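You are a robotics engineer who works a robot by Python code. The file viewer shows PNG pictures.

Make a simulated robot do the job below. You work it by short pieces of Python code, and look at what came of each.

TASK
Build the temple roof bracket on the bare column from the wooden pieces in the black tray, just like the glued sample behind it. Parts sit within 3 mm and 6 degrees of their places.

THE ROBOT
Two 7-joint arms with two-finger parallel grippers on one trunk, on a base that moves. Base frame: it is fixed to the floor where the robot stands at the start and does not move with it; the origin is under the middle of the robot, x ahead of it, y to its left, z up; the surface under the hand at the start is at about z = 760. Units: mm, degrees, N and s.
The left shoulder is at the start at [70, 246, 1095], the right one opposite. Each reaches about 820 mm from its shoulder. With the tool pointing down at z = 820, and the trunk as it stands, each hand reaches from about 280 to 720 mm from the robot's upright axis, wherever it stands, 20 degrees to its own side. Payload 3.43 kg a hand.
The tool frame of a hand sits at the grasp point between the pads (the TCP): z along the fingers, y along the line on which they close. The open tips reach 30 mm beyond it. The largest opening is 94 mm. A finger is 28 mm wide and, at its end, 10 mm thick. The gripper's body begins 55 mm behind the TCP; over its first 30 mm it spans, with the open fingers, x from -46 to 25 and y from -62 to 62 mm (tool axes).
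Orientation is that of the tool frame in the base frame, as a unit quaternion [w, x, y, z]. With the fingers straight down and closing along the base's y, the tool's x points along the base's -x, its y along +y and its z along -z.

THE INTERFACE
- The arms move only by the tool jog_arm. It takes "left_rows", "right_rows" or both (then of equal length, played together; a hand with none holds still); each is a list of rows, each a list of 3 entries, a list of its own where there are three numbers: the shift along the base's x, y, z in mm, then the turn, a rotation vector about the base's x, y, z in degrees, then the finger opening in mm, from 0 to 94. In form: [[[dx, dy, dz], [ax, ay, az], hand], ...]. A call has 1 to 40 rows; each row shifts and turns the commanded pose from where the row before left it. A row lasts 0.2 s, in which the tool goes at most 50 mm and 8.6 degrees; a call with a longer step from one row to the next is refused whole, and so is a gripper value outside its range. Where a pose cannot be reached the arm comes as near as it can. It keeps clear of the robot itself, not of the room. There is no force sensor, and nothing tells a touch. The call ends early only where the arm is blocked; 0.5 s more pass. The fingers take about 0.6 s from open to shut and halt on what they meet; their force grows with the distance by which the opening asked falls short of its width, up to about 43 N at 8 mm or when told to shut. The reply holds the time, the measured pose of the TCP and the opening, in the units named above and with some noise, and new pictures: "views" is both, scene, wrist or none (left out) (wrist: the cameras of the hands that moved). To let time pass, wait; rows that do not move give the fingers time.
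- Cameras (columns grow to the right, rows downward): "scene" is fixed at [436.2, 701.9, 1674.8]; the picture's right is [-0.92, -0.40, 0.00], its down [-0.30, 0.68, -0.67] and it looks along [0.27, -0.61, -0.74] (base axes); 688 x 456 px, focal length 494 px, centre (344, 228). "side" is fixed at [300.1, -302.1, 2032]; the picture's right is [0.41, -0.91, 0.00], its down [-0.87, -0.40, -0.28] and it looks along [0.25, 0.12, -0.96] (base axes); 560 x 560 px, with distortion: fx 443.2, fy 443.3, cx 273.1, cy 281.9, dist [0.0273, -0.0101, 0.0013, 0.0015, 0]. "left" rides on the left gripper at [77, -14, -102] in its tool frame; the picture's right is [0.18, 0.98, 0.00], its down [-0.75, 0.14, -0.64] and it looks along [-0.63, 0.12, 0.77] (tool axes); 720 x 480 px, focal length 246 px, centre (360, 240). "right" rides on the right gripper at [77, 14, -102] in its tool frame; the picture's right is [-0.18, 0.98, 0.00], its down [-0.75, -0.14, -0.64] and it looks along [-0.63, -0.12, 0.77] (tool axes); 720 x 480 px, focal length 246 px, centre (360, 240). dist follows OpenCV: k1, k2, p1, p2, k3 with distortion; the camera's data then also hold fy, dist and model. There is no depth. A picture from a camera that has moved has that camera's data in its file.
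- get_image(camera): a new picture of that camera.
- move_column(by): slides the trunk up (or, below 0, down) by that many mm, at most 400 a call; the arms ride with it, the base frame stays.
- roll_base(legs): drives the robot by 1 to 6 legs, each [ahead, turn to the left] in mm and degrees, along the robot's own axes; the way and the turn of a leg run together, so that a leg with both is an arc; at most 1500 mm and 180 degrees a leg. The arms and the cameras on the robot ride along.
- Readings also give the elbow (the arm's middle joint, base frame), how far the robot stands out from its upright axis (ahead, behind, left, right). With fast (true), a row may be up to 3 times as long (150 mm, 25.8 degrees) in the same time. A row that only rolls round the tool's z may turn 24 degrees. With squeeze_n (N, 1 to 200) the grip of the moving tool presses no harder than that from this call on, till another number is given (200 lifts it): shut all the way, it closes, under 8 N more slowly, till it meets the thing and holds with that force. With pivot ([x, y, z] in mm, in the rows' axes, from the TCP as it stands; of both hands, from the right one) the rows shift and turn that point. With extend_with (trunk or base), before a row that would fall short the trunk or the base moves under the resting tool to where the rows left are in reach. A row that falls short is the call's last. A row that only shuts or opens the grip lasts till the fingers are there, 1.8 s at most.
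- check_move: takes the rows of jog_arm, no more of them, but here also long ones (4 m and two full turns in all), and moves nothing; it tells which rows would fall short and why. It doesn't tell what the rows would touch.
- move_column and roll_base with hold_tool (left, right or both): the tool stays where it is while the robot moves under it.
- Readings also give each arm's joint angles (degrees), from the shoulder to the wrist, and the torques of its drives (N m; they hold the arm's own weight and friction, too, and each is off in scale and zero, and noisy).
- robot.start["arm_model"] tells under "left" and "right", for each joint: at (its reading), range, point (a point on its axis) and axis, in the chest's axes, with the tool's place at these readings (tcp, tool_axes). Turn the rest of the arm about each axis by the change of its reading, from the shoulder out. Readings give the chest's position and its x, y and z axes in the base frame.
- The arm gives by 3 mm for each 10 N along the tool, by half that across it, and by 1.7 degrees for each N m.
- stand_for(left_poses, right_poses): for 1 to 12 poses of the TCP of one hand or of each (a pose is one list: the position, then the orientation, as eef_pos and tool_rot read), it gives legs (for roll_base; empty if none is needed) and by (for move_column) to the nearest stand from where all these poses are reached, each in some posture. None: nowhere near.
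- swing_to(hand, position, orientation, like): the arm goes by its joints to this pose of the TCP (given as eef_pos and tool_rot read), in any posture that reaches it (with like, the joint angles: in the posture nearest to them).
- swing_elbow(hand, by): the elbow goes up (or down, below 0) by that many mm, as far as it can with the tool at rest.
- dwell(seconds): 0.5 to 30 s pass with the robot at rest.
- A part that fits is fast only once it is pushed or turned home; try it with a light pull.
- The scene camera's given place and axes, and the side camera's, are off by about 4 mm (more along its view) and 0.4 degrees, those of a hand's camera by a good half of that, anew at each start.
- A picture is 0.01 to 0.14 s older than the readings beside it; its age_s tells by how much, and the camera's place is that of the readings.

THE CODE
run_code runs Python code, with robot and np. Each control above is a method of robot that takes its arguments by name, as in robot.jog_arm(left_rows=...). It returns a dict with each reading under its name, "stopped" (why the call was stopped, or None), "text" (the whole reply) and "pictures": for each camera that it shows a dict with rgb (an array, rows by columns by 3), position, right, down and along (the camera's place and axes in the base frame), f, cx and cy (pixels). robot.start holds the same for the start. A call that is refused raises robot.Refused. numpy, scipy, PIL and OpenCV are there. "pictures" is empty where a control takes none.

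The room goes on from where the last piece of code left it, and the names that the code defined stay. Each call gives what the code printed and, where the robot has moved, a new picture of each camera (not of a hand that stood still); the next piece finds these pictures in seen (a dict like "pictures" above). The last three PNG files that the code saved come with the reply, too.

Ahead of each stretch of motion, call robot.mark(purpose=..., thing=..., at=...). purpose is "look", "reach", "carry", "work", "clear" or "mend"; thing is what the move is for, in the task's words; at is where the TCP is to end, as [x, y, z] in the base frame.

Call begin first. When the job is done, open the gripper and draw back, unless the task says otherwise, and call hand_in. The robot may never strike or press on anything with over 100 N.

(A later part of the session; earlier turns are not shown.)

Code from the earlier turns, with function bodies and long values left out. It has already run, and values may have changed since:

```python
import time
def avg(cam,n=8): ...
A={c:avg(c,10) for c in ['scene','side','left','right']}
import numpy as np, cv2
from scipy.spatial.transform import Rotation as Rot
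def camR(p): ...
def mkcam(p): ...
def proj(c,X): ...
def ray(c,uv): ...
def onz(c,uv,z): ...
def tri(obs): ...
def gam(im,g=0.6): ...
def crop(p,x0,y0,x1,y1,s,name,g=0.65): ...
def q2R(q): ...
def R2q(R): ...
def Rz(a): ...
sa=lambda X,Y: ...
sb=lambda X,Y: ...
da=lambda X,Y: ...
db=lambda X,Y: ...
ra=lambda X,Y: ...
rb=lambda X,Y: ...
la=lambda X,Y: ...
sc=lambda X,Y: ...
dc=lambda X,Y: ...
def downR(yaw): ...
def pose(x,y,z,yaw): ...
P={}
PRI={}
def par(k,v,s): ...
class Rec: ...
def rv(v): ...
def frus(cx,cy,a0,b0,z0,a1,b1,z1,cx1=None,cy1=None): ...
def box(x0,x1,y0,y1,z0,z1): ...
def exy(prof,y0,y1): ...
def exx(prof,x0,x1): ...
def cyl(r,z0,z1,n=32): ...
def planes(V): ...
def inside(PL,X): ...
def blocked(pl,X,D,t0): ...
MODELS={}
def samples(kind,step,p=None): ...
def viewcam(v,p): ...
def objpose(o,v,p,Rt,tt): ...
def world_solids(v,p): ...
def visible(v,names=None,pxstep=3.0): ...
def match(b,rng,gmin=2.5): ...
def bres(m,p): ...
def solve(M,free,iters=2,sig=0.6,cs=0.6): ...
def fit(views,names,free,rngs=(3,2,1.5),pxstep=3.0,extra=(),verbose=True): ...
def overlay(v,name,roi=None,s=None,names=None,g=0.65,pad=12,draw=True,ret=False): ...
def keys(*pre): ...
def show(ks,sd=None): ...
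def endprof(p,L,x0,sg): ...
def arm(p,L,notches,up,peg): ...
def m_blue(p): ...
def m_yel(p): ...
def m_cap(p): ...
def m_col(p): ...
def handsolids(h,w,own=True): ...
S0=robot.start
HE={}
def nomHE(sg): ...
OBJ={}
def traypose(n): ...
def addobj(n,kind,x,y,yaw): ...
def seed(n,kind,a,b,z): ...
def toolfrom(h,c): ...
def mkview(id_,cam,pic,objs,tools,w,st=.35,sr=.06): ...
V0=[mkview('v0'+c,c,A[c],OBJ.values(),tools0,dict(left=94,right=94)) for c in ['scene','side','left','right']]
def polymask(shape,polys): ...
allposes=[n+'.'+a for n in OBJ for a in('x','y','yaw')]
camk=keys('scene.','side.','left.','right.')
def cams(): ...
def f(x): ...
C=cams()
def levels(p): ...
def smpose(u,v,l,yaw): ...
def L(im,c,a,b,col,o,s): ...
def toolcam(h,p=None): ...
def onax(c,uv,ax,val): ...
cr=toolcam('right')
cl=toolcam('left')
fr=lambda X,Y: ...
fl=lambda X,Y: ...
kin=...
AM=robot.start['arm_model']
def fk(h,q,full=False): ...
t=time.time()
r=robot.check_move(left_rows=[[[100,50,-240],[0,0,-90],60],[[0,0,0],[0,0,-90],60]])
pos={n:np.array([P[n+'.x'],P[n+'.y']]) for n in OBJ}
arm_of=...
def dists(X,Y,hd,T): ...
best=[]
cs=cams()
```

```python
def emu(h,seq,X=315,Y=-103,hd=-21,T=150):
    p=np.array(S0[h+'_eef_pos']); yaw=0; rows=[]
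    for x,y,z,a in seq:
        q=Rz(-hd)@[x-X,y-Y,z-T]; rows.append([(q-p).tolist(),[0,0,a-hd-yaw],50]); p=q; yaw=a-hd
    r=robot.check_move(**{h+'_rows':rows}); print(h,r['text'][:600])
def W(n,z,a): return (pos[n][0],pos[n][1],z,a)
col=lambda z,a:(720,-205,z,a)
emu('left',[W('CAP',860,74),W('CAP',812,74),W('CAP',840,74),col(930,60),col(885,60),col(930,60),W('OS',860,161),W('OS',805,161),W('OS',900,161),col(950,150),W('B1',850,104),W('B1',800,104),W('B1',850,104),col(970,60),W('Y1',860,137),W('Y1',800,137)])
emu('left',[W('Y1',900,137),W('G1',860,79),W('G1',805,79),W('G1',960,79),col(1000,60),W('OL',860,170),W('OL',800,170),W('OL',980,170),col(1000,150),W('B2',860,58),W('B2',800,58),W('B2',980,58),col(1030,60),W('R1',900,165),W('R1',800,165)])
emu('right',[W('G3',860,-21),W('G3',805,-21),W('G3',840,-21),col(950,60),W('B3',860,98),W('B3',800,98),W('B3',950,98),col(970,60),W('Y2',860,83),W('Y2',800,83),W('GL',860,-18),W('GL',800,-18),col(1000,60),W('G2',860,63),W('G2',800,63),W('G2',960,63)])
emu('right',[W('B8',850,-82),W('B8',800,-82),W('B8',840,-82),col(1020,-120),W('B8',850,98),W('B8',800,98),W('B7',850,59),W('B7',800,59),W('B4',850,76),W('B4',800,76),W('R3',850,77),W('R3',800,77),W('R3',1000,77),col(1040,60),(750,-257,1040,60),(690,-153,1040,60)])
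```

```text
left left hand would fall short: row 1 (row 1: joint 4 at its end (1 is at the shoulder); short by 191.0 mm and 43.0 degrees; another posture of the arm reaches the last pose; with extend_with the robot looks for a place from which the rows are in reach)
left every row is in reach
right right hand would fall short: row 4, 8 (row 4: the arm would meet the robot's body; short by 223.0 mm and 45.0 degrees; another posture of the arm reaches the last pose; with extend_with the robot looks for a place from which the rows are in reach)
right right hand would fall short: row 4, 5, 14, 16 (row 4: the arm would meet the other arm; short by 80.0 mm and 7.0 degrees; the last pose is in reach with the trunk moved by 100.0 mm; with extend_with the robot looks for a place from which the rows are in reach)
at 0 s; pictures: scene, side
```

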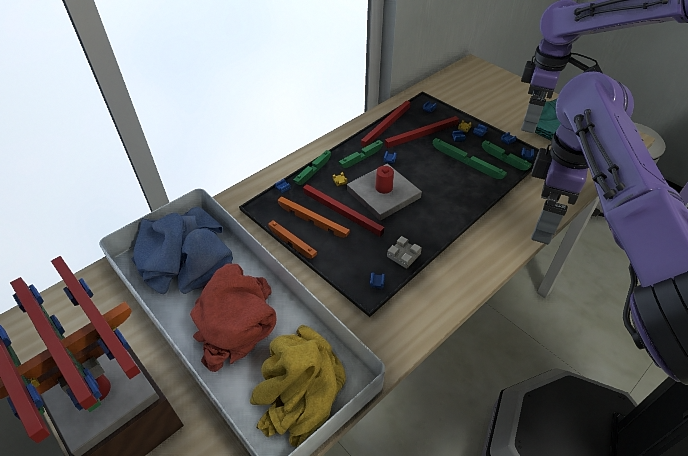

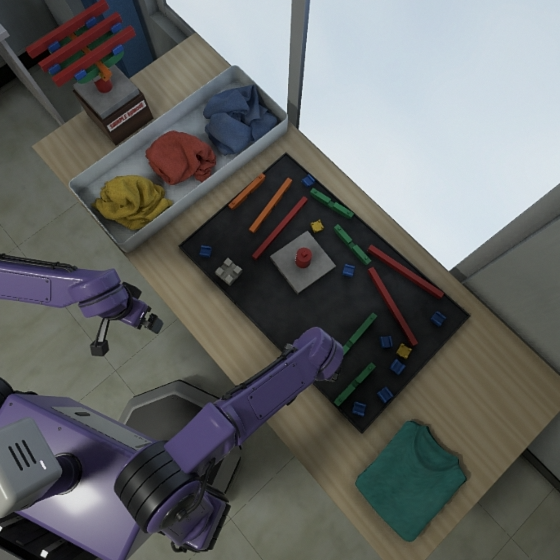

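```python
def emu(h,seq,X=315,Y=-103,hd=-21,T=150):
    p=np.array(S0[h+'_eef_pos']); yaw=0; rows=[]
    for x,y,z,a in seq:
        q=Rz(-hd)@[x-X,y-Y,z-T]; rows.append([(q-p).tolist(),[0,0,a-hd-yaw],50]); p=q; yaw=a-hd
    z=[[0,0,0],[0,0,0],50]
    o=[[[80,300,-300],[0,0,90],50]] if h=='right' else [[[0,-50,-200],[0,0,0],50]]
    r=robot.check_move(**{h+'_rows':[z]+rows,('left' if h=='right' else 'right')+'_rows':o+[z]*len(rows)}); print(h,r['text'][:600])
for X,Y in[(315,-103),(300,-80)]:
  for T in (150,):
    k=dict(X=X,Y=Y,T=T); print(k)
    emu('left',[(680,-70,950,50),W('CAP',860,74),W('CAP',812,74),W('CAP',840,74),col(930,60),col(885,60),col(930,60),W('OS',860,161),W('OS',805,161),W('OS',900,161),col(950,150),(720,30,900,120),W('B1',850,104),W('B1',800,104),W('B1',850,104),col(970,60),W('Y1',860,137),W('Y1',800,137)],**k)
    emu('right',[W('G3',860,-21),W('G3',805,-21),W('G3',840,-21),(600,-420,900,10),col(950,60),col(900,60),W('B3',860,98),W('B3',800,98),W('B3',950,98),col(970,60),W('Y2',860,83),W('Y2',800,83),W('GL',860,-18),W('GL',800,-18),col(1000,60),W('G2',860,63),W('G2',800,63),W('G2',960,63)],**k)
    emu('right',[W('B8',850,-82),W('B8',800,-82),W('B8',840,-82),(600,-420,950,-100),col(1020,-120),(600,-420,950,0),W('B8',850,98),W('B8',800,98),W('B7',850,59),W('B7',800,59),W('B4',850,76),W('B4',800,76),W('R3',850,77),W('R3',800,77),W('R3',1000,77),col(1040,60),(750,-257,1040,60),(638,-227,1000,60)],**k)
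```

```text
{'X': 315, 'Y': -103, 'T': 150}
left every row is in reach
right right hand would fall short: row 6 (row 6: the arm would meet the robot's body; short by 216.0 mm and 43.0 degrees; another posture of the arm reaches the last pose; with extend_with the robot looks for a place from which the rows are in reach)
right every row is in reach
{'X': 300, 'Y': -80, 'T': 150}
left every row is in reach
right right hand would fall short: row 6 (row 6: the arm would meet the robot's body; short by 194.0 mm and 38.0 degrees; another posture of the arm reaches the last pose; with extend_with the robot looks for a place from which the rows are in reach)
right right hand would fall short: row 8 (row 8: joint 7 at its end (1 is at the shoulder); short by 161.0 mm and 65.0 degrees; the last pose is in reach with the trunk moved by 50.0 mm; with extend_with the robot looks for a place from which the rows are in reach)
at 0 s; pictures: scene, side
```

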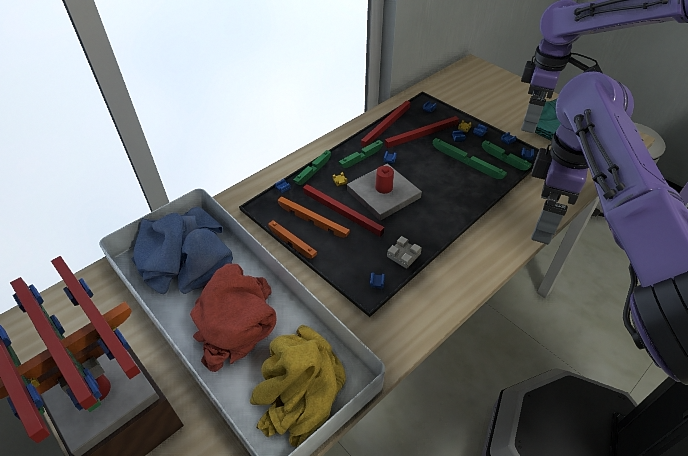

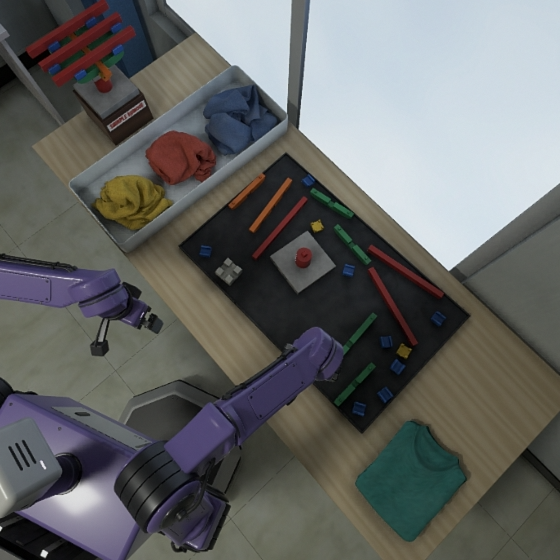

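```python
LOG=[]
ST=dict(S0)
def upd(r,tag=''):
    global ST
    ST=r; LOG.append((tag,{k:v for k,v in r.items() if k!='pictures'},{k:mkcam(p) for k,p in r['pictures'].items()}))
    if r['stopped']: print('STOPPED',r['stopped'])
    return r
robot.mark(purpose='reach',thing='wooden pieces in the black tray',at=[602,-20,860])
r=upd(robot.move_column(by=150)); print(r['text'])
r=upd(robot.roll_base(legs=[[90,-21],[243,0]])); print(r['text'])
```

```text
time_s: 2.2
left_eef_pos: [355.6, 51.8, 1252.4]
left_tool_rot: [0.0, -0.001, 1.0, 0.0]
left_width: 93.9
left_joint angles: [141.8, 30.3, 73.1, 112.5, 102.4, 103.6, -138.8]
left_joint torques: [12.19, 1.09, 6.38, -4.71, 0.07, 0.17, -0.07]
left_elbow: [241.4, 368.6, 1448.2]
right_eef_pos: [421.9, -329.7, 1186.5]
right_tool_rot: [0.001, 0.0, 1.0, 0.0]
right_width: 94.0
right_joint angles: [169.5, -12.2, -20.9, 115.3, 37.0, -70.7, -8.3]
right_joint torques: [8.48, 0.45, -1.71, -5.46, -0.01, -0.02, -0.06]
right_elbow: [149.4, -194.5, 1519.8]
trunk travel left (down, up): [-825.0, 15.0]
robot x, y, heading: [-1.6, 2.7, 0.1]
stands out: [472.0, 272.0, 436.0, 392.0]
chest position: [0.8, 0.5, 1243.9]
chest axes: [[1.0, 0.0, 0.0001], [0.0, 1.0, 0.0], [-0.0001, 0.0, 1.0]]
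time_s: 5.3
left_eef_pos: [657.1, -175.1, 1254.2]
left_tool_rot: [0.002, 0.179, 0.984, 0.0]
left_width: 93.9
left_joint angles: [142.0, 30.3, 73.2, 112.4, 102.5, 103.7, -138.8]
left_joint torques: [12.21, 1.17, 6.1, -4.36, -0.05, -0.03, 0.01]
left_elbow: [664.6, 158.6, 1447.0]
right_eef_pos: [584.6, -555.3, 1190.2]
right_tool_rot: [0.002, 0.18, 0.984, 0.0]
right_width: 94.0
right_joint angles: [169.7, -12.3, -20.8, 115.4, 36.9, -70.9, -8.2]
right_joint torques: [8.21, 0.03, -1.55, -5.51, 0.01, 0.17, -0.16]
right_elbow: [380.2, -337.7, 1521.5]
trunk travel left (down, up): [-824.0, 16.0]
robot x, y, heading: [312.4, -97.6, -20.6]
stands out: [468.0, 272.0, 436.0, 391.0]
chest position: [306.7, -99.2, 1244.4]
chest axes: [[0.9352, -0.354, 0.0026], [0.354, 0.9352, -0.0001], [-0.0024, 0.001, 1.0]]
at 5 s; pictures: scene, right, left, side
```

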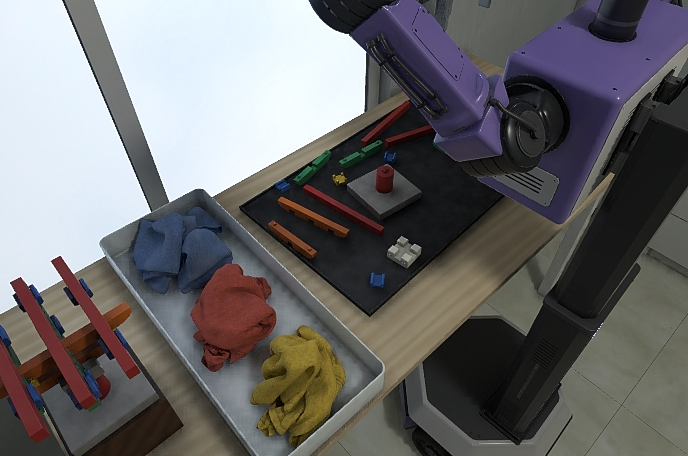

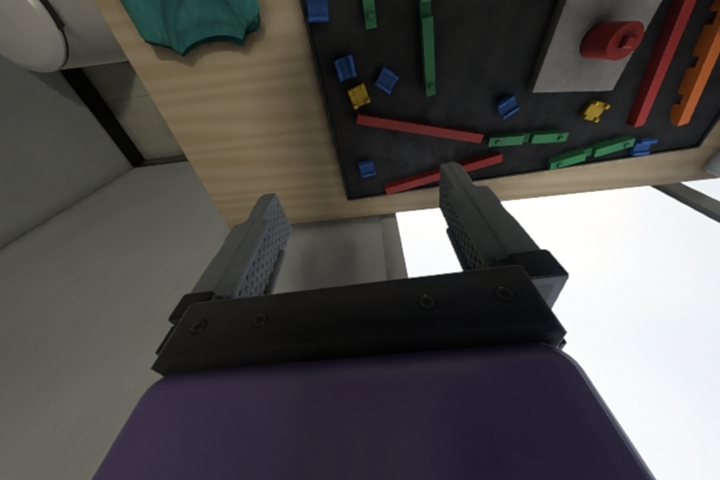

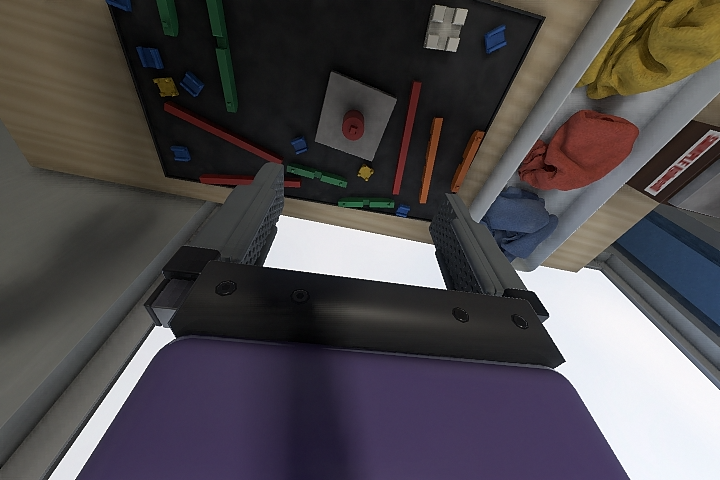

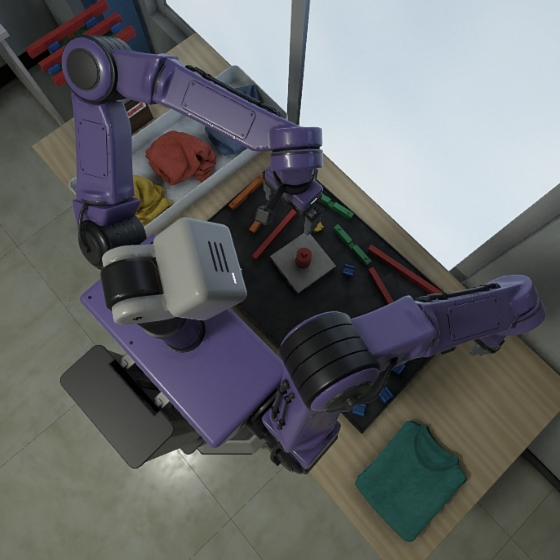

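```python
def handsolids(h,w,own=True,m=1.0):
    S=[]
    for sg in(1,-1):
        y=w/2
        S.append(box(-14-m,14+m,sg*(y+1.3-m),sg*(y+11.3+m),1,30+m))
        S.append(box(-14-m,14+m,sg*(y-2.5-m),sg*(y+16+m),-44,2+m))
        S.append(box(-15-m,15+m,sg*(y+2),sg*(y+19+m),-56,-42+m))
    S.append(box(-26-m,25+m,-48-m,48+m,-120,-56+m))
    return S
def grab(cam,n=4):
    acc=None; ps=[]
    for i in range(n):
        p=robot.get_image(camera=cam)['pictures'][cam]; ps.append(p['position'])
        acc=p['rgb'].astype(np.float32) if acc is None else acc+p['rgb']
    p=dict(p); p['rgbf']=acc/n; p['rgb']=np.clip(acc/n+.5,0,255).astype(np.uint8)
    if np.ptp(ps,axis=0).max()>0.11: print('camera moved',np.array(ps))
    return p
A1={c:grab(c,6) for c in('left','right')}
for h in A1:
    print(h,seen[h]['position'],A1[h]['position'],toolfrom(h,mkcam(A1[h]))[1],ST[h+'_eef_pos'])
tools1={h:toolfrom(h,mkcam(A1[h])) for h in HE}
V1=[mkview('v1'+c,c,A1[c],OBJ.values(),tools1,dict(left=94,right=94)) for c in['left','right']]
overlay(V1[0],'a.png',(100,0,540,230),3)
overlay(V1[1],'b.png',(290,0,720,210),3)
crop(A1['left'],630,110,720,220,10,'c.png')
```

```text
left [ 579.6 -161.8 1356. ] [ 579.6 -161.8 1356. ] [ 657.09 -175.91 1253.74] [657.1, -175.1, 1254.2]
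right [ 516.8 -514.5 1291. ] [ 516.8 -514.5 1291. ] [ 584.31 -554.82 1188.64] [584.6, -555.3, 1190.2]
at 5 s; pictures: a.png, b.png, c.png
```

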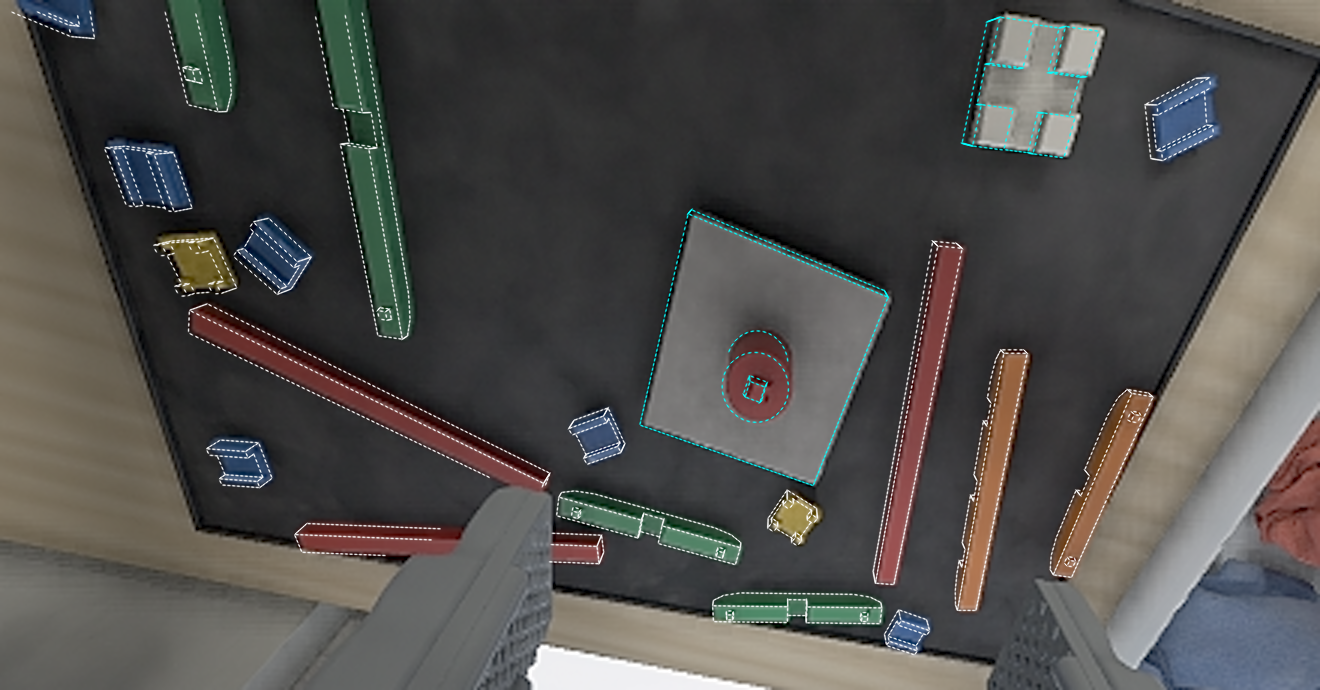

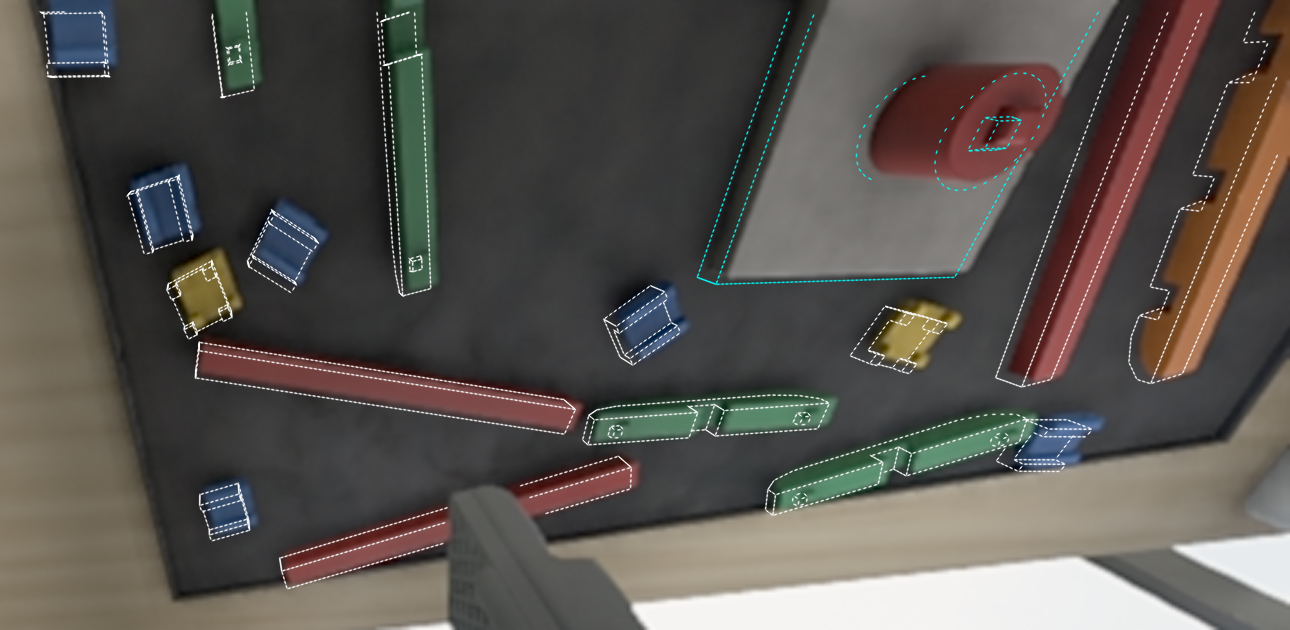

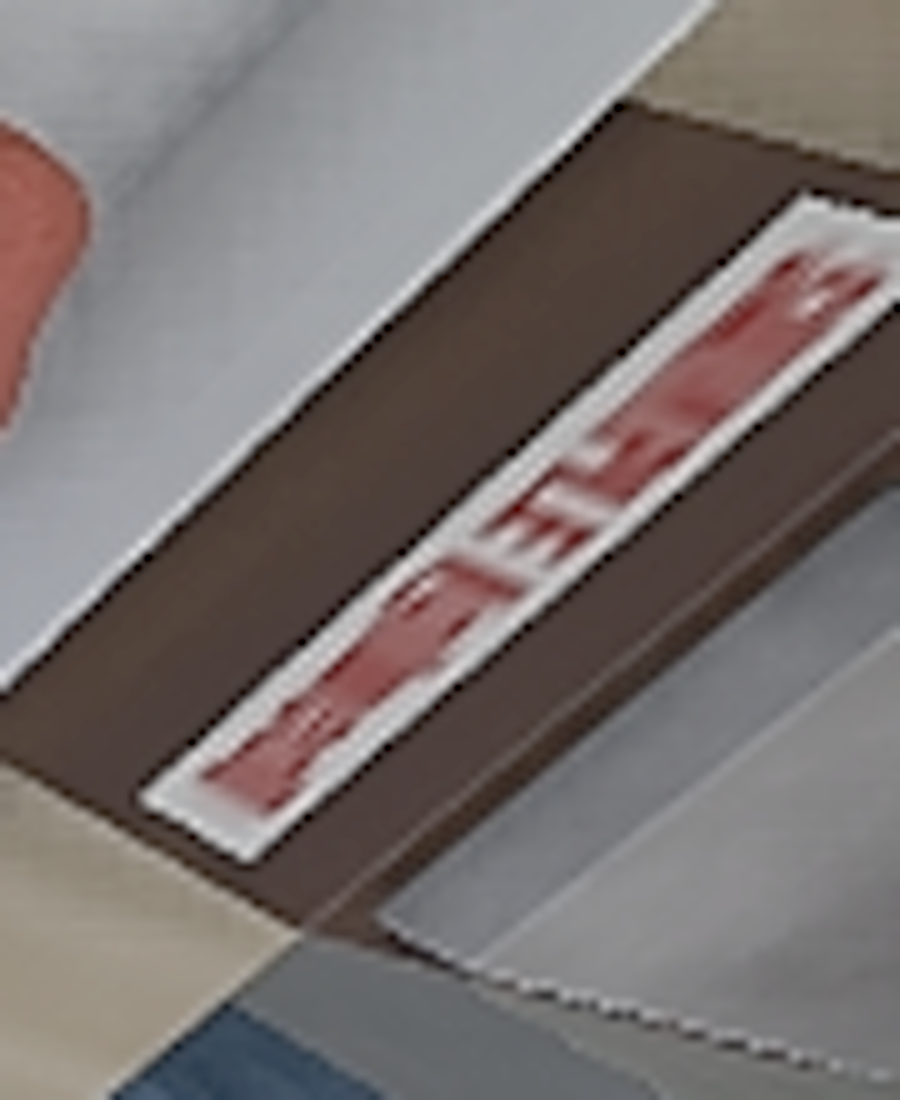

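```python
def m_blue(p):
    a=p['d.ba']/2;b=p['d.bb']/2;s=p['d.bs']/2;h=p['d.bh'];e=p['d.be'];t=p['d.bt'];i=p['d.bi']
    return [frus(0,0,2*(a-i),2*(b-i),0,2*a,2*b,t),box(-a,a,-b,b,t,h),box(-a,a,s,b,h,h+e),box(-a,a,-b,-s,h,h+e)]
def m_yel(p):
    a=p['d.ya']/2;s=p['d.ys']/2;h=p['d.bh'];e=p['d.be'];t=p['d.bt'];i=p['d.bi']
    return [frus(0,0,2*(a-i),2*(a-i),0,2*a,2*a,t),box(-a,a,-a,a,t,h)]+[box(i*s,i*a,j*s,j*a,h,h+e) for i in(1,-1) for j in(1,-1)]
def m_cap(p):
    a=p['d.ca']/2;s=p['d.cs']/2;h=p['d.ch'];e=p['d.ce'];t=p['d.ct'];i=p['d.ci']
    return [frus(0,0,2*(a-i),2*(a-i),0,2*a,2*a,t),box(-a,a,-a,a,t,h)]+[box(i*s,i*a,j*s,j*a,h,h+e) for i in(1,-1) for j in(1,-1)]
MODELS.update(blue=m_blue,yel=m_yel,cap=m_cap)
for k,v,s in[('bt',6,2),('bi',3.5,1.5),('ct',8,3),('ci',5,2),('bh',14,1),('be',7,1.5),('ch',24,2),('H',24,1),('Hb',22,1),('colh',80,2),('pz',22,2)]: par('d.'+k,v,s)
P['trayz']=764.5
for v in V1:
    for a in 'xyz': PRI[v['id']+'.'+a]=(0,6)
    for a in 'abc': PRI[v['id']+'.'+a]=(0,.6)
vk=lambda vs:[k for v in vs if v['cam'] in HE for k in keys(v['id']+'.')]
sd,_=fit([V1[1]],['R2','R3','GL','G1','G2','COL'],vk([V1[1]]),rngs=(6,5,4,3,2))
sd,_=fit(V1,None,vk(V1),rngs=(3,2,1.5))
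show(vk(V1),sd)
sd,M=fit(V0+V1,None,allposes+camk+['trayz']+keys('d.')+vk(V0+V1),rngs=(2,1.5,1.2))
show(keys('d.')+['trayz'],sd); show(camk,sd); show(vk(V0+V1),sd)
overlay(V1[0],'a.png',(100,0,540,230),3)
overlay(V1[1],'b.png',(290,0,720,210),3)
```

```text
v1right n 652 of 697 med 0.23 | 
v1left n 1391 of 1408 med 0.23 | v1right n 1181 of 1279 med 0.29 | 
v1left.x=1.43(0.63)  v1left.y=-1.66(0.57)  v1left.z=0.31(0.22)  v1left.a=-0.09(0.06)  v1left.b=0.15(0.07)  v1left.c=0.09(0.02)  v1right.x=0.66(0.46)  v1right.y=-3.55(0.34)  v1right.z=-1.61(0.40)  v1right.a=-0.17(0.04)  v1right.b=-0.12(0.06)  v1right.c=0.07(0.02)
v0scene n 1469 of 1508 med 0.11 | v0side n 1215 of 1310 med 0.12 | v0left n 774 of 789 med 0.13 | v0right n 745 of 804 med 0.18 | v1left n 1429 of 1466 med 0.15 | v1right n 1254 of 1355 med 0.15 | 
d.W=16.53(0.09)  d.H=23.04(0.14)  d.N=17.14(0.32)  d.nd=11.86(0.33)  d.e=9.39(0.72)  d.r=24.80(1.78)  d.k1=0.37(0.05)  d.k2=0.34(0.05)  d.pw=6.65(0.63)  d.pw1=5.24(0.58)  d.ph=5.78(0.57)  d.Ls=150.58(0.58)  d.Ll=230.61(0.88)  d.Lo=211.28(1.21)  d.ps=60.13(0.32)  d.pl=100.02(0.55)  d.Lb=250.37(0.76)  d.Wb=16.29(0.12)  d.Hb=20.93(0.15)  d.ba=30.25(0.24)  d.bb=29.28(0.21)  d.bs=18.61(0.24)  d.bh=13.08(0.29)  d.be=7.78(0.31)  d.ya=30.58(0.32)  d.ys=17.80(0.52)  d.ca=56.34(0.24)  d.cs=18.09(0.31)  d.ch=22.92(0.47)  d.ce=12.02(0.45)  d.pa=139.71(0.36)  d.pz=22.70(0.24)  d.colh=79.55(0.36)  d.colr=22.05(0.11)  d.tw=13.65(0.89)  d.tw1=9.69(1.15)  d.th=9.35(1.18)  d.bt=6.10(0.36)  d.bi=4.19(0.42)  d.ct=9.37(0.51)  d.ci=5.33(1.95)  trayz=765.04(1.62)
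scene.x=-1.13(2.34)  scene.y=3.97(2.32)  scene.z=2.29(2.36)  scene.a=0.22(0.07)  scene.b=-0.17(0.09)  scene.c=0.11(0.10)  side.x=2.31(2.73)  side.y=1.30(2.72)  side.z=-1.15(2.42)  side.a=-0.19(0.12)  side.b=-0.17(0.12)  side.c=0.29(0.13)  left.x=0.29(1.35)  left.y=-1.97(1.34)  left.z=-0.53(1.28)  left.a=0.09(0.08)  left.b=-0.12(0.11)  left.c=0.00(0.11)  right.x=-0.22(1.35)  right.y=0.29(1.37)  right.z=1.73(1.29)  right.a=-0.06(0.11)  right.b=-0.03(0.12)  right.c=-0.02(0.11)
v0left.x=-0.01(0.35)  v0left.y=-0.06(0.35)  v0left.z=0.02(0.35)  v0left.a=-0.00(0.06)  v0left.b=0.00(0.06)  v0left.c=-0.00(0.06)  v0right.x=0.00(0.35)  v0right.y=0.02(0.35)  v0right.z=-0.05(0.35)  v0right.a=-0.00(0.06)  v0right.b=-0.00(0.06)  v0right.c=-0.00(0.06)  v1left.x=0.76(1.32)  v1left.y=-0.46(1.15)  v1left.z=0.37(0.78)  v1left.a=-0.08(0.10)  v1left.b=0.06(0.12)  v1left.c=0.07(0.08)  v1right.x=-0.13(1.19)  v1right.y=-2.54(1.11)  v1right.z=0.43(0.86)  v1right.a=-0.15(0.10)  v1right.b=-0.01(0.13)  v1right.c=0.01(0.08)
at 5 s; pictures: a.png, b.png
```

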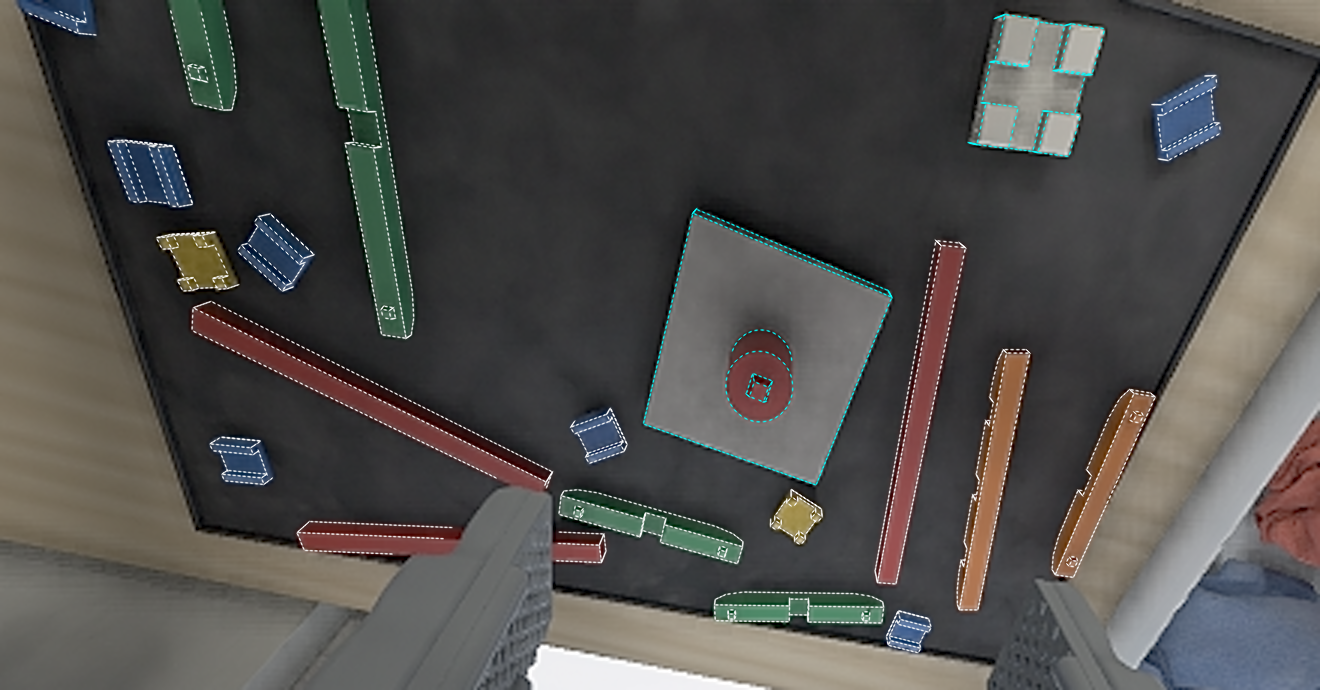

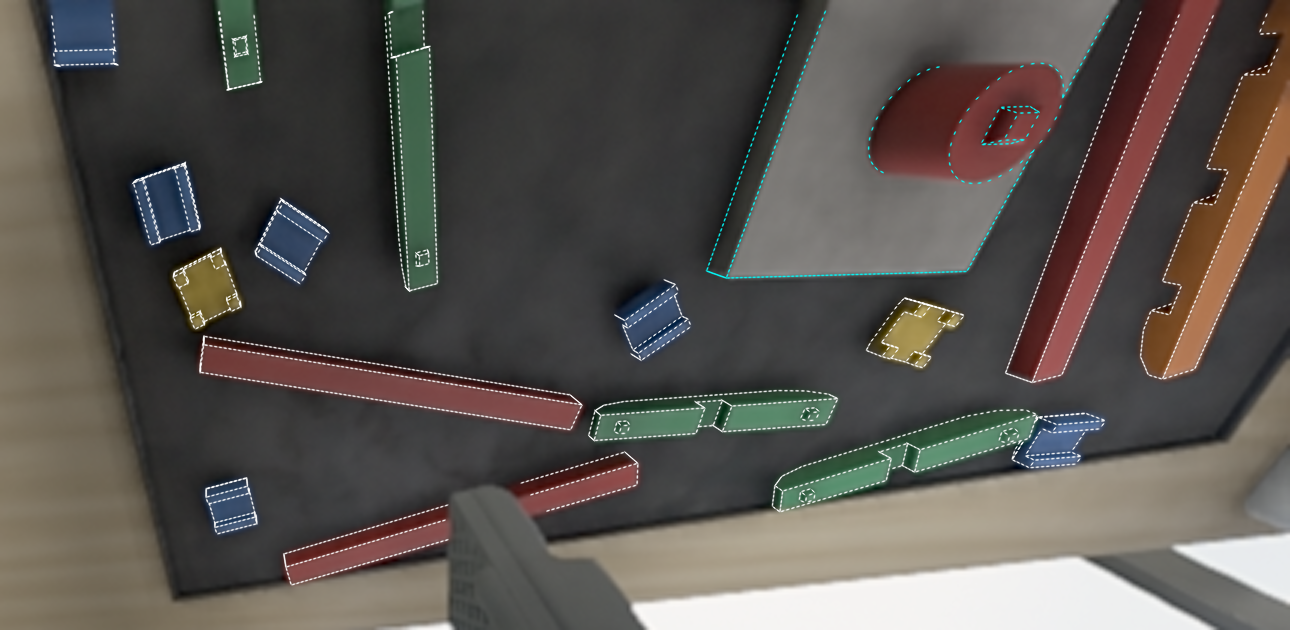

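```python
mot = r'''
def downR(yaw): return Rz(yaw)@np.diag([-1.,1,-1])
def yawof(R): return np.degrees(np.arctan2(-R[1,0]-R[0,1],-R[0,0]+R[1,1]))
def wrap(a,m=360): return (a+m/2)%m-m/2
CMD={}   # hand -> dict(p,R,yaw,w)
def mkpath(h,wps,acc=.4,c0=None):
    """wps: dicts with p, yaw, w, v (mm per row on the way to it), r (blend radius at it), tilt (rotvec, base axes)"""
    c=CMD[h] if c0 is None else c0
    t0=np.degrees(Rot.from_matrix(c['R']@downR(c['yaw']).T).as_rotvec())
    K=[np.r_[c['p'],c['yaw'],c['w'],t0,wps[0].get('v',45)]]; rad=[0]
    for w in wps:
        l=K[-1]; K.append(np.r_[w.get('p',l[:3]),w.get('yaw',l[3]),w.get('w',l[4]),w.get('tilt',l[5:8]),w.get('v',45)]); rad.append(w.get('r',40))
    K=np.array(K); n=len(K); Ls=np.maximum(np.linalg.norm(np.diff(K[:,:3],axis=0),axis=1),1e-6); Q=[]
    def lin(i,t):
        x=K[i]*(1-t)+K[i+1]*t; x[8]=K[i+1][8]; return x
    for i in range(n-1):
        a=0 if i==0 else min(rad[i],Ls[i]*(.5 if i<n-2 else .9))/Ls[i]
        b=0 if i==n-2 else min(rad[i+1],Ls[i]*(.5 if i>0 else .9))/Ls[i]
        Q+=[lin(i,t) for t in np.linspace(a,1-b,60)]
        if i<n-2:
            a2=min(rad[i+1],Ls[i+1]*(.5 if i+1<n-2 else .9))/Ls[i+1]; A_=lin(i,1-b); B_=K[i+1].copy(); C_=lin(i+1,a2); B_[8]=(A_[8]+C_[8])/2
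            Q+=[(1-t)**2*A_+2*t*(1-t)*B_+t*t*C_ for t in np.linspace(0,1,30)[1:-1]]
    Q=np.array(Q); d=np.diff(Q,axis=0); dp=np.linalg.norm(d[:,:3],axis=1); da_=np.hypot(d[:,3],np.linalg.norm(d[:,5:8],axis=1))
    ds=np.maximum(dp/45,da_/8)+1e-9; vl=ds/np.maximum(np.maximum(dp/Q[1:,8],da_/8),1e-9); vl=np.minimum(np.r_[vl[0],vl],1); vl[0]=vl[-1]=0.0
    for i in range(1,len(vl)): vl[i]=min(vl[i],np.sqrt(vl[i-1]**2+2*acc*ds[i-1]))
    for i in range(len(vl)-2,-1,-1): vl[i]=min(vl[i],np.sqrt(vl[i+1]**2+2*acc*ds[i]))
    T=np.r_[0,np.cumsum(ds/np.maximum((vl[1:]+vl[:-1])/2,1e-4))]; N=max(1,int(np.ceil(T[-1]-1e-6)))
    tt=np.linspace(0,T[-1],N+1)[1:]; X=np.stack([np.interp(tt,T,Q[:,j]) for j in range(8)],1); X[-1]=K[-1][:8]
    return [dict(p=x[:3],yaw=x[3],w=float(x[4]),R=rv(x[5:8])@downR(x[3])) for x in X]
def torows(h,path):
    c=CMD[h]; rows=[]
    for s in path:
        rows.append([[float(a) for a in np.round(s['p']-c['p'],3)],[float(a) for a in np.round(np.degrees(Rot.from_matrix(s['R']@c['R'].T).as_rotvec()),4)],round(float(np.clip(s['w'],0,94)),2)]); c=s
    return rows
def surf(V,step=4):
    n=len(V)//2; out=[]
    for i in range(n):
        j=(i+1)%n
        for a,b,c,d in[(V[i],V[j],V[n+i],V[n+j]),(V[i],V[j],V[:n].mean(0),V[:n].mean(0)),(V[n+i],V[n+j],V[n:].mean(0),V[n:].mean(0))]:
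            s=np.linspace(0,1,int(np.linalg.norm(a-b)/step)+2)[:,None,None]; t=np.linspace(0,1,int(np.linalg.norm(a-c)/step)+2)[None,:,None]
            out.append(((a*(1-s)+b*s)*(1-t)+(c*(1-s)+d*s)*t).reshape(-1,3))
    return np.concatenate(out)
_body={}
def handcloud(h,w):
    if h not in _body:
        sg=1 if h=='right' else -1
        B=[box(-27,27,-48,48,-115,-55),box(-47,-26,-22,22,-120,-72),box(58,104,sg*14-22,sg*14+22,-132,-86),box(25,80,sg*14-18,sg*14+12,-140,-112),cyl(38,-150,-110,12),cyl(62,-245,-140,12)]
        _body[h]=np.concatenate([surf(V,6) for V in B])
    F=handsolids(h,w,m=0)[:6]
    return np.concatenate([_body[h]]+[surf(V,4) for V in F])
WORLD={}; HELD={}
def clearance(h,path,skip=(),hskip=(),sub=3,start=None):
    W=[]
    for n,o in WORLD.items():
        R,t=o['pose'](P)
        for V in MODELS[o['kind']](P): V=V@R.T+t; W.append((n,planes(V),V.min(0),V.max(0)))
    hc=None
    if HELD.get(h):
        R,t=HELD[h]['pose'](P); hc=np.concatenate([surf(V,3) for V in MODELS[HELD[h]['kind']](P)])@R.T+t
    res={}; prev=CMD[h] if start is None else start
    for k,s in enumerate(path):
        for f_ in np.arange(1,sub+1)/sub:
            p=prev['p']*(1-f_)+s['p']*f_; R=rv([0,0,-(s['yaw']-prev['yaw'])*(1-f_)])@s['R']; w=s['w'] if not HELD.get(h) else HELD[h]['w']
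            for tag,cl_,sk in(('hand',handcloud(h,w),skip),('part',hc,hskip)):
                if cl_ is None: continue
                X=cl_@R.T+p; lo,hi=X.min(0)-30,X.max(0)+30
                for n,pl,a,b in W:
                    if n in sk or (a>hi).any() or (b<lo).any(): continue
                    m=((X>a-30)&(X<b+30)).all(1)
                    if not m.any(): continue
                    d=(X[m]@pl[:,:3].T-pl[:,3]).max(1).min()
                    if d<res.get((tag,n),(25,))[0]: res[(tag,n)]=(round(float(d),1),k)
        prev=s
    return sorted([(v[0],v[1],*k) for k,v in res.items()])[:7]
def rowsof(paths):
    N=max(len(p) for p in paths.values())
    for h in paths: paths[h]=paths[h]+[paths[h][-1]]*(N-len(paths[h]))
    return {h+'_rows':torows(h,p) for h,p in paths.items()}
def dry(**paths):
    r=robot.check_move(**rowsof(paths)); print({h:len(p) for h,p in paths.items()},r['text'][:500]); return r['text'].startswith('every')
MEAS={}
def go(tag='',squeeze=None,check=True,**paths):
    kw=rowsof(paths)
    if check:
        r=robot.check_move(**kw)
        if not r['text'].startswith('every'): raise RuntimeError(r['text'])
    if squeeze: kw['squeeze_n']=squeeze
    r=upd(robot.jog_arm(views='wrist',**kw),tag)
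    for h,p in paths.items():
        CMD[h]=dict(p[-1]); R,t=toolfrom(h,mkcam(r['pictures'][h])); MEAS[h]=(R,t)
        e=np.degrees(Rot.from_matrix(R@CMD[h]['R'].T).as_rotvec())
        print(tag,h,'t=%.1f'%r['time_s'],'cmd',CMD[h]['p'],'cam-cmd',t-CMD[h]['p'],e,'read-cmd',np.array(r[h+'_eef_pos'])-CMD[h]['p'],'w',r[h+'_width'],'q',np.round(r[h+'_joint angles']).astype(int).tolist())
    if r['stopped']: raise RuntimeError(r['text'])
    return r
def hold(h,n=1,w=None):
    s=dict(CMD[h])
    if w is not None: s['w']=w
    return [s]*n
'''
open('mot.py','w').write(mot); exec(mot)
WORLD.update(OBJ)
for h in HE:
    R,t=tools1[h]; t=(t+np.array(ST[h+'_eef_pos']))/2; CMD[h]=dict(p=t,R=R,yaw=yawof(R),w=94); print(CMD[h]['yaw'])
def xy(n,z,dx=0):
    return np.array([P[n+'.x'],P[n+'.y'],z])+Rz(P[n+'.yaw'])@[dx,0,0]
Z0=np.zeros(3)
pl=mkpath('left',[dict(p=[690,-90,960],yaw=50,w=80,tilt=Z0,r=150),dict(p=xy('CAP',862),yaw=P['CAP.yaw']+90,w=76)])
pr=mkpath('right',[dict(p=[540,-520,950],w=50,tilt=Z0,r=150),dict(p=xy('G3',855),yaw=P['G3.yaw'],w=36)])
print(clearance('left',pl),clearance('right',pr)); dry(left=pl,right=pr)
p2=mkpath('right',[dict(p=xy('G3',808)),dict(p=xy('G3',850)),dict(p=[600,-400,950],yaw=15),dict(p=[720,-205,960],yaw=60),dict(p=[720,-205,910])],c0=pr[-1])
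print(len(pr),len(p2)); dry(left=pl,right=pr+p2)
```

```text
-20.63679885796607
-20.72046666159691
[] []
{'left': 15, 'right': 15} every row is in reach
11 15
{'left': 26, 'right': 26} every row is in reach
at 5 s; pictures: scene, side
```

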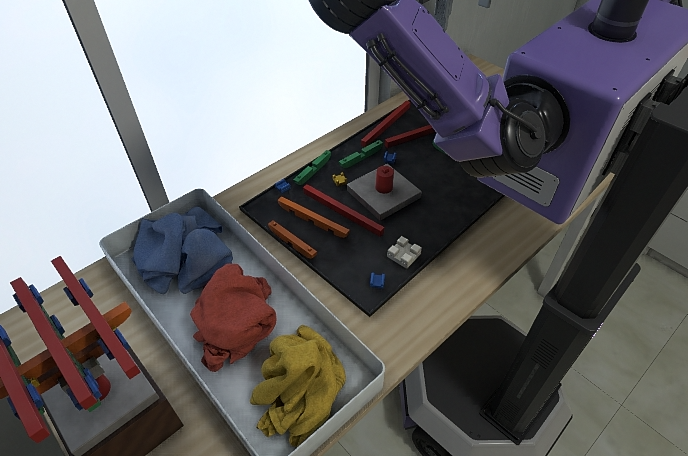

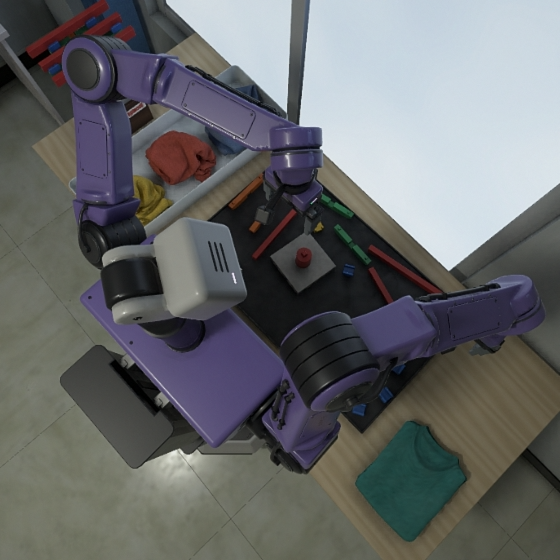

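```python
robot.mark(purpose='reach',thing='grey cap block (left hand) and short green arm (right hand)',at=xy('CAP',862).round().tolist())
r=go('reach cap',left=pl,right=pr)
print(r['text'])
```

```text
reach cap left t=9.0 cmd [600.96 -18.86 862.  ] cam-cmd [ 2.37 -0.97 -1.3 ] [-0.28  0.18 -0.18] read-cmd [ 2.74 -2.04 -1.6 ] w 76.1 q [100, 46, 33, 140, 35, 64, 1]
reach cap right t=9.0 cmd [ 453.15 -472.59  855.  ] cam-cmd [ 4.68  0.94 -0.07] [ 0.14  0.4  -0.08] read-cmd [3.95 0.19 0.3 ] w 36.5 q [125, 20, -6, 137, 19, 18, -46]
time_s: 9.0
left_eef_pos: [603.7, -20.9, 860.4]
left_tool_rot: [-0.002, -0.602, 0.798, -0.001]
left_width: 76.1
left_joint angles: [100.4, 45.5, 33.4, 140.3, 35.3, 64.0, 0.6]
left_joint torques: [10.64, -0.21, 4.2, 3.43, -0.01, 0.03, -0.06]
left_elbow: [729.7, 212.1, 1258.6]
right_eef_pos: [457.1, -472.4, 855.3]
right_tool_rot: [-0.003, 0.185, 0.983, 0.0]
right_width: 36.5
right_joint angles: [124.9, 19.6, -6.2, 137.1, 19.0, 17.6, -46.2]
right_joint torques: [9.06, -1.97, 1.23, 1.79, -0.07, 0.04, -0.14]
right_elbow: [476.6, -534.0, 1376.2]
left joints allow a turn about the tool's z of: [240.0, -200.0]
right joints allow a turn about the tool's z of: [310.0, -200.0]
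trunk travel left (down, up): [-824.0, 16.0]
robot x, y, heading: [312.4, -97.6, -20.7]
stands out: [381.0, 272.0, 518.0, 411.0]
chest position: [310.4, -99.8, 1244.3]
chest axes: [[0.935, -0.3546, -0.0001], [0.3546, 0.935, 0.0], [0.0001, 0.0, 1.0]]
at 9 s; pictures: scene, right, left, side
```

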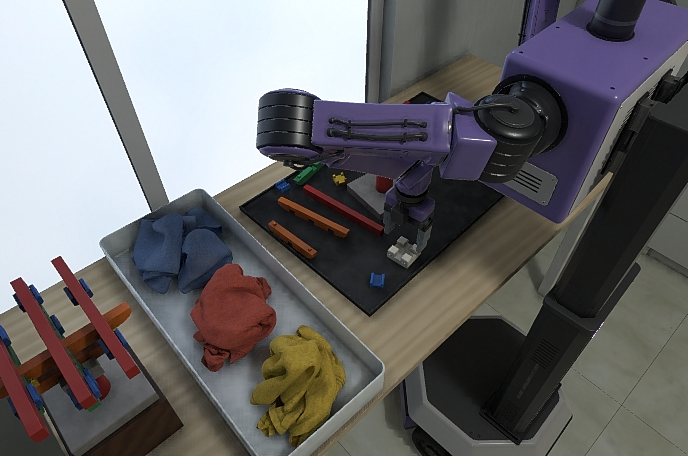

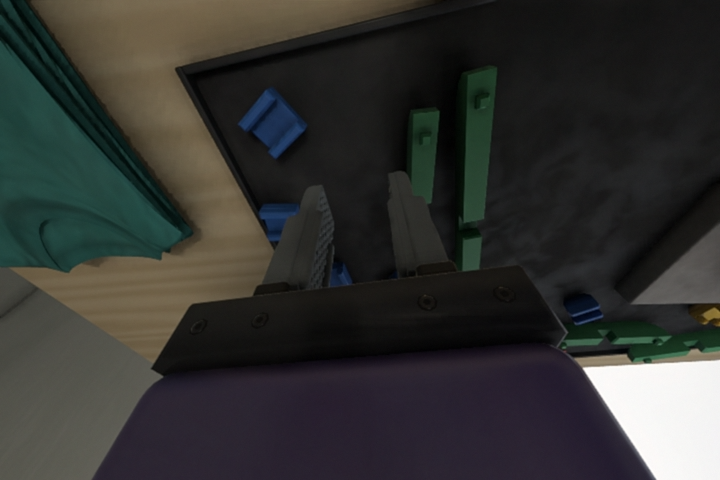

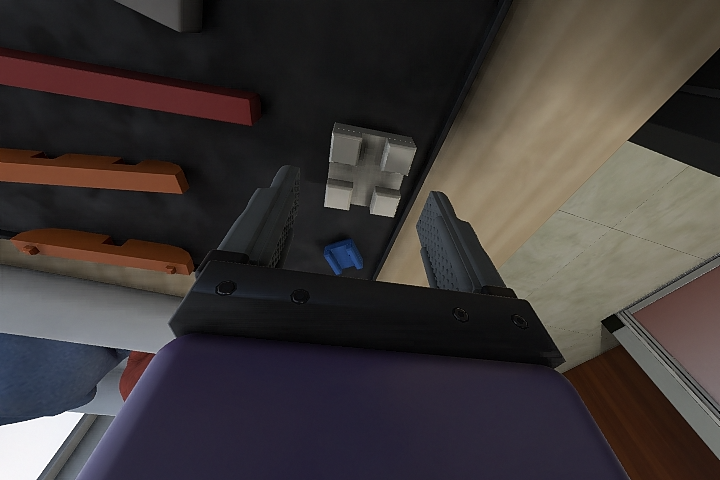

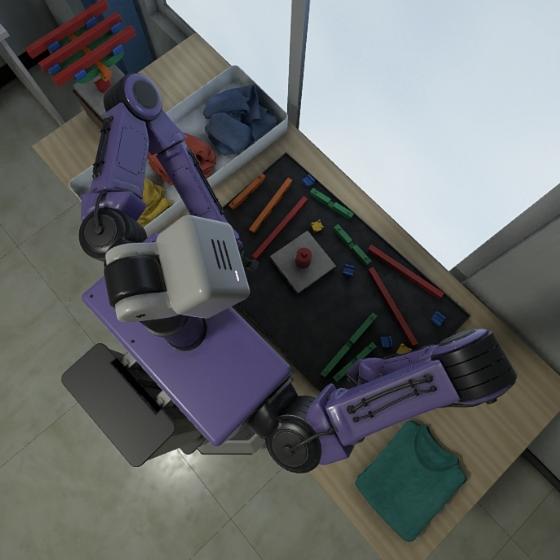

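```python
NV=[2]
def snap(h,n=4,st=.35,sr=.06):
    p=grab(h,n); NV[0]+=1
    tools={k:MEAS.get(k,tools1[k]) for k in HE}
    objs=list(WORLD.values())+[o for o in HELD.values() if o]
    v=mkview('v%d%s'%(NV[0],h),h,p,objs,tools,{k:ST[k+'_width'] for k in HE},st,sr); v['time']=ST['time_s']
    return v
vl=snap('left'); vr=snap('right'); vs=snap('side')
overlay(vl,'a.png',(0,0,480,300),3,g=.55)
overlay(vr,'b.png',(200,30,720,370),2,g=.5)
overlay(vs,'c.png',(300,290,450,420),8,g=.55)
```

```text
at 9 s; pictures: a.png, b.png, c.png
```

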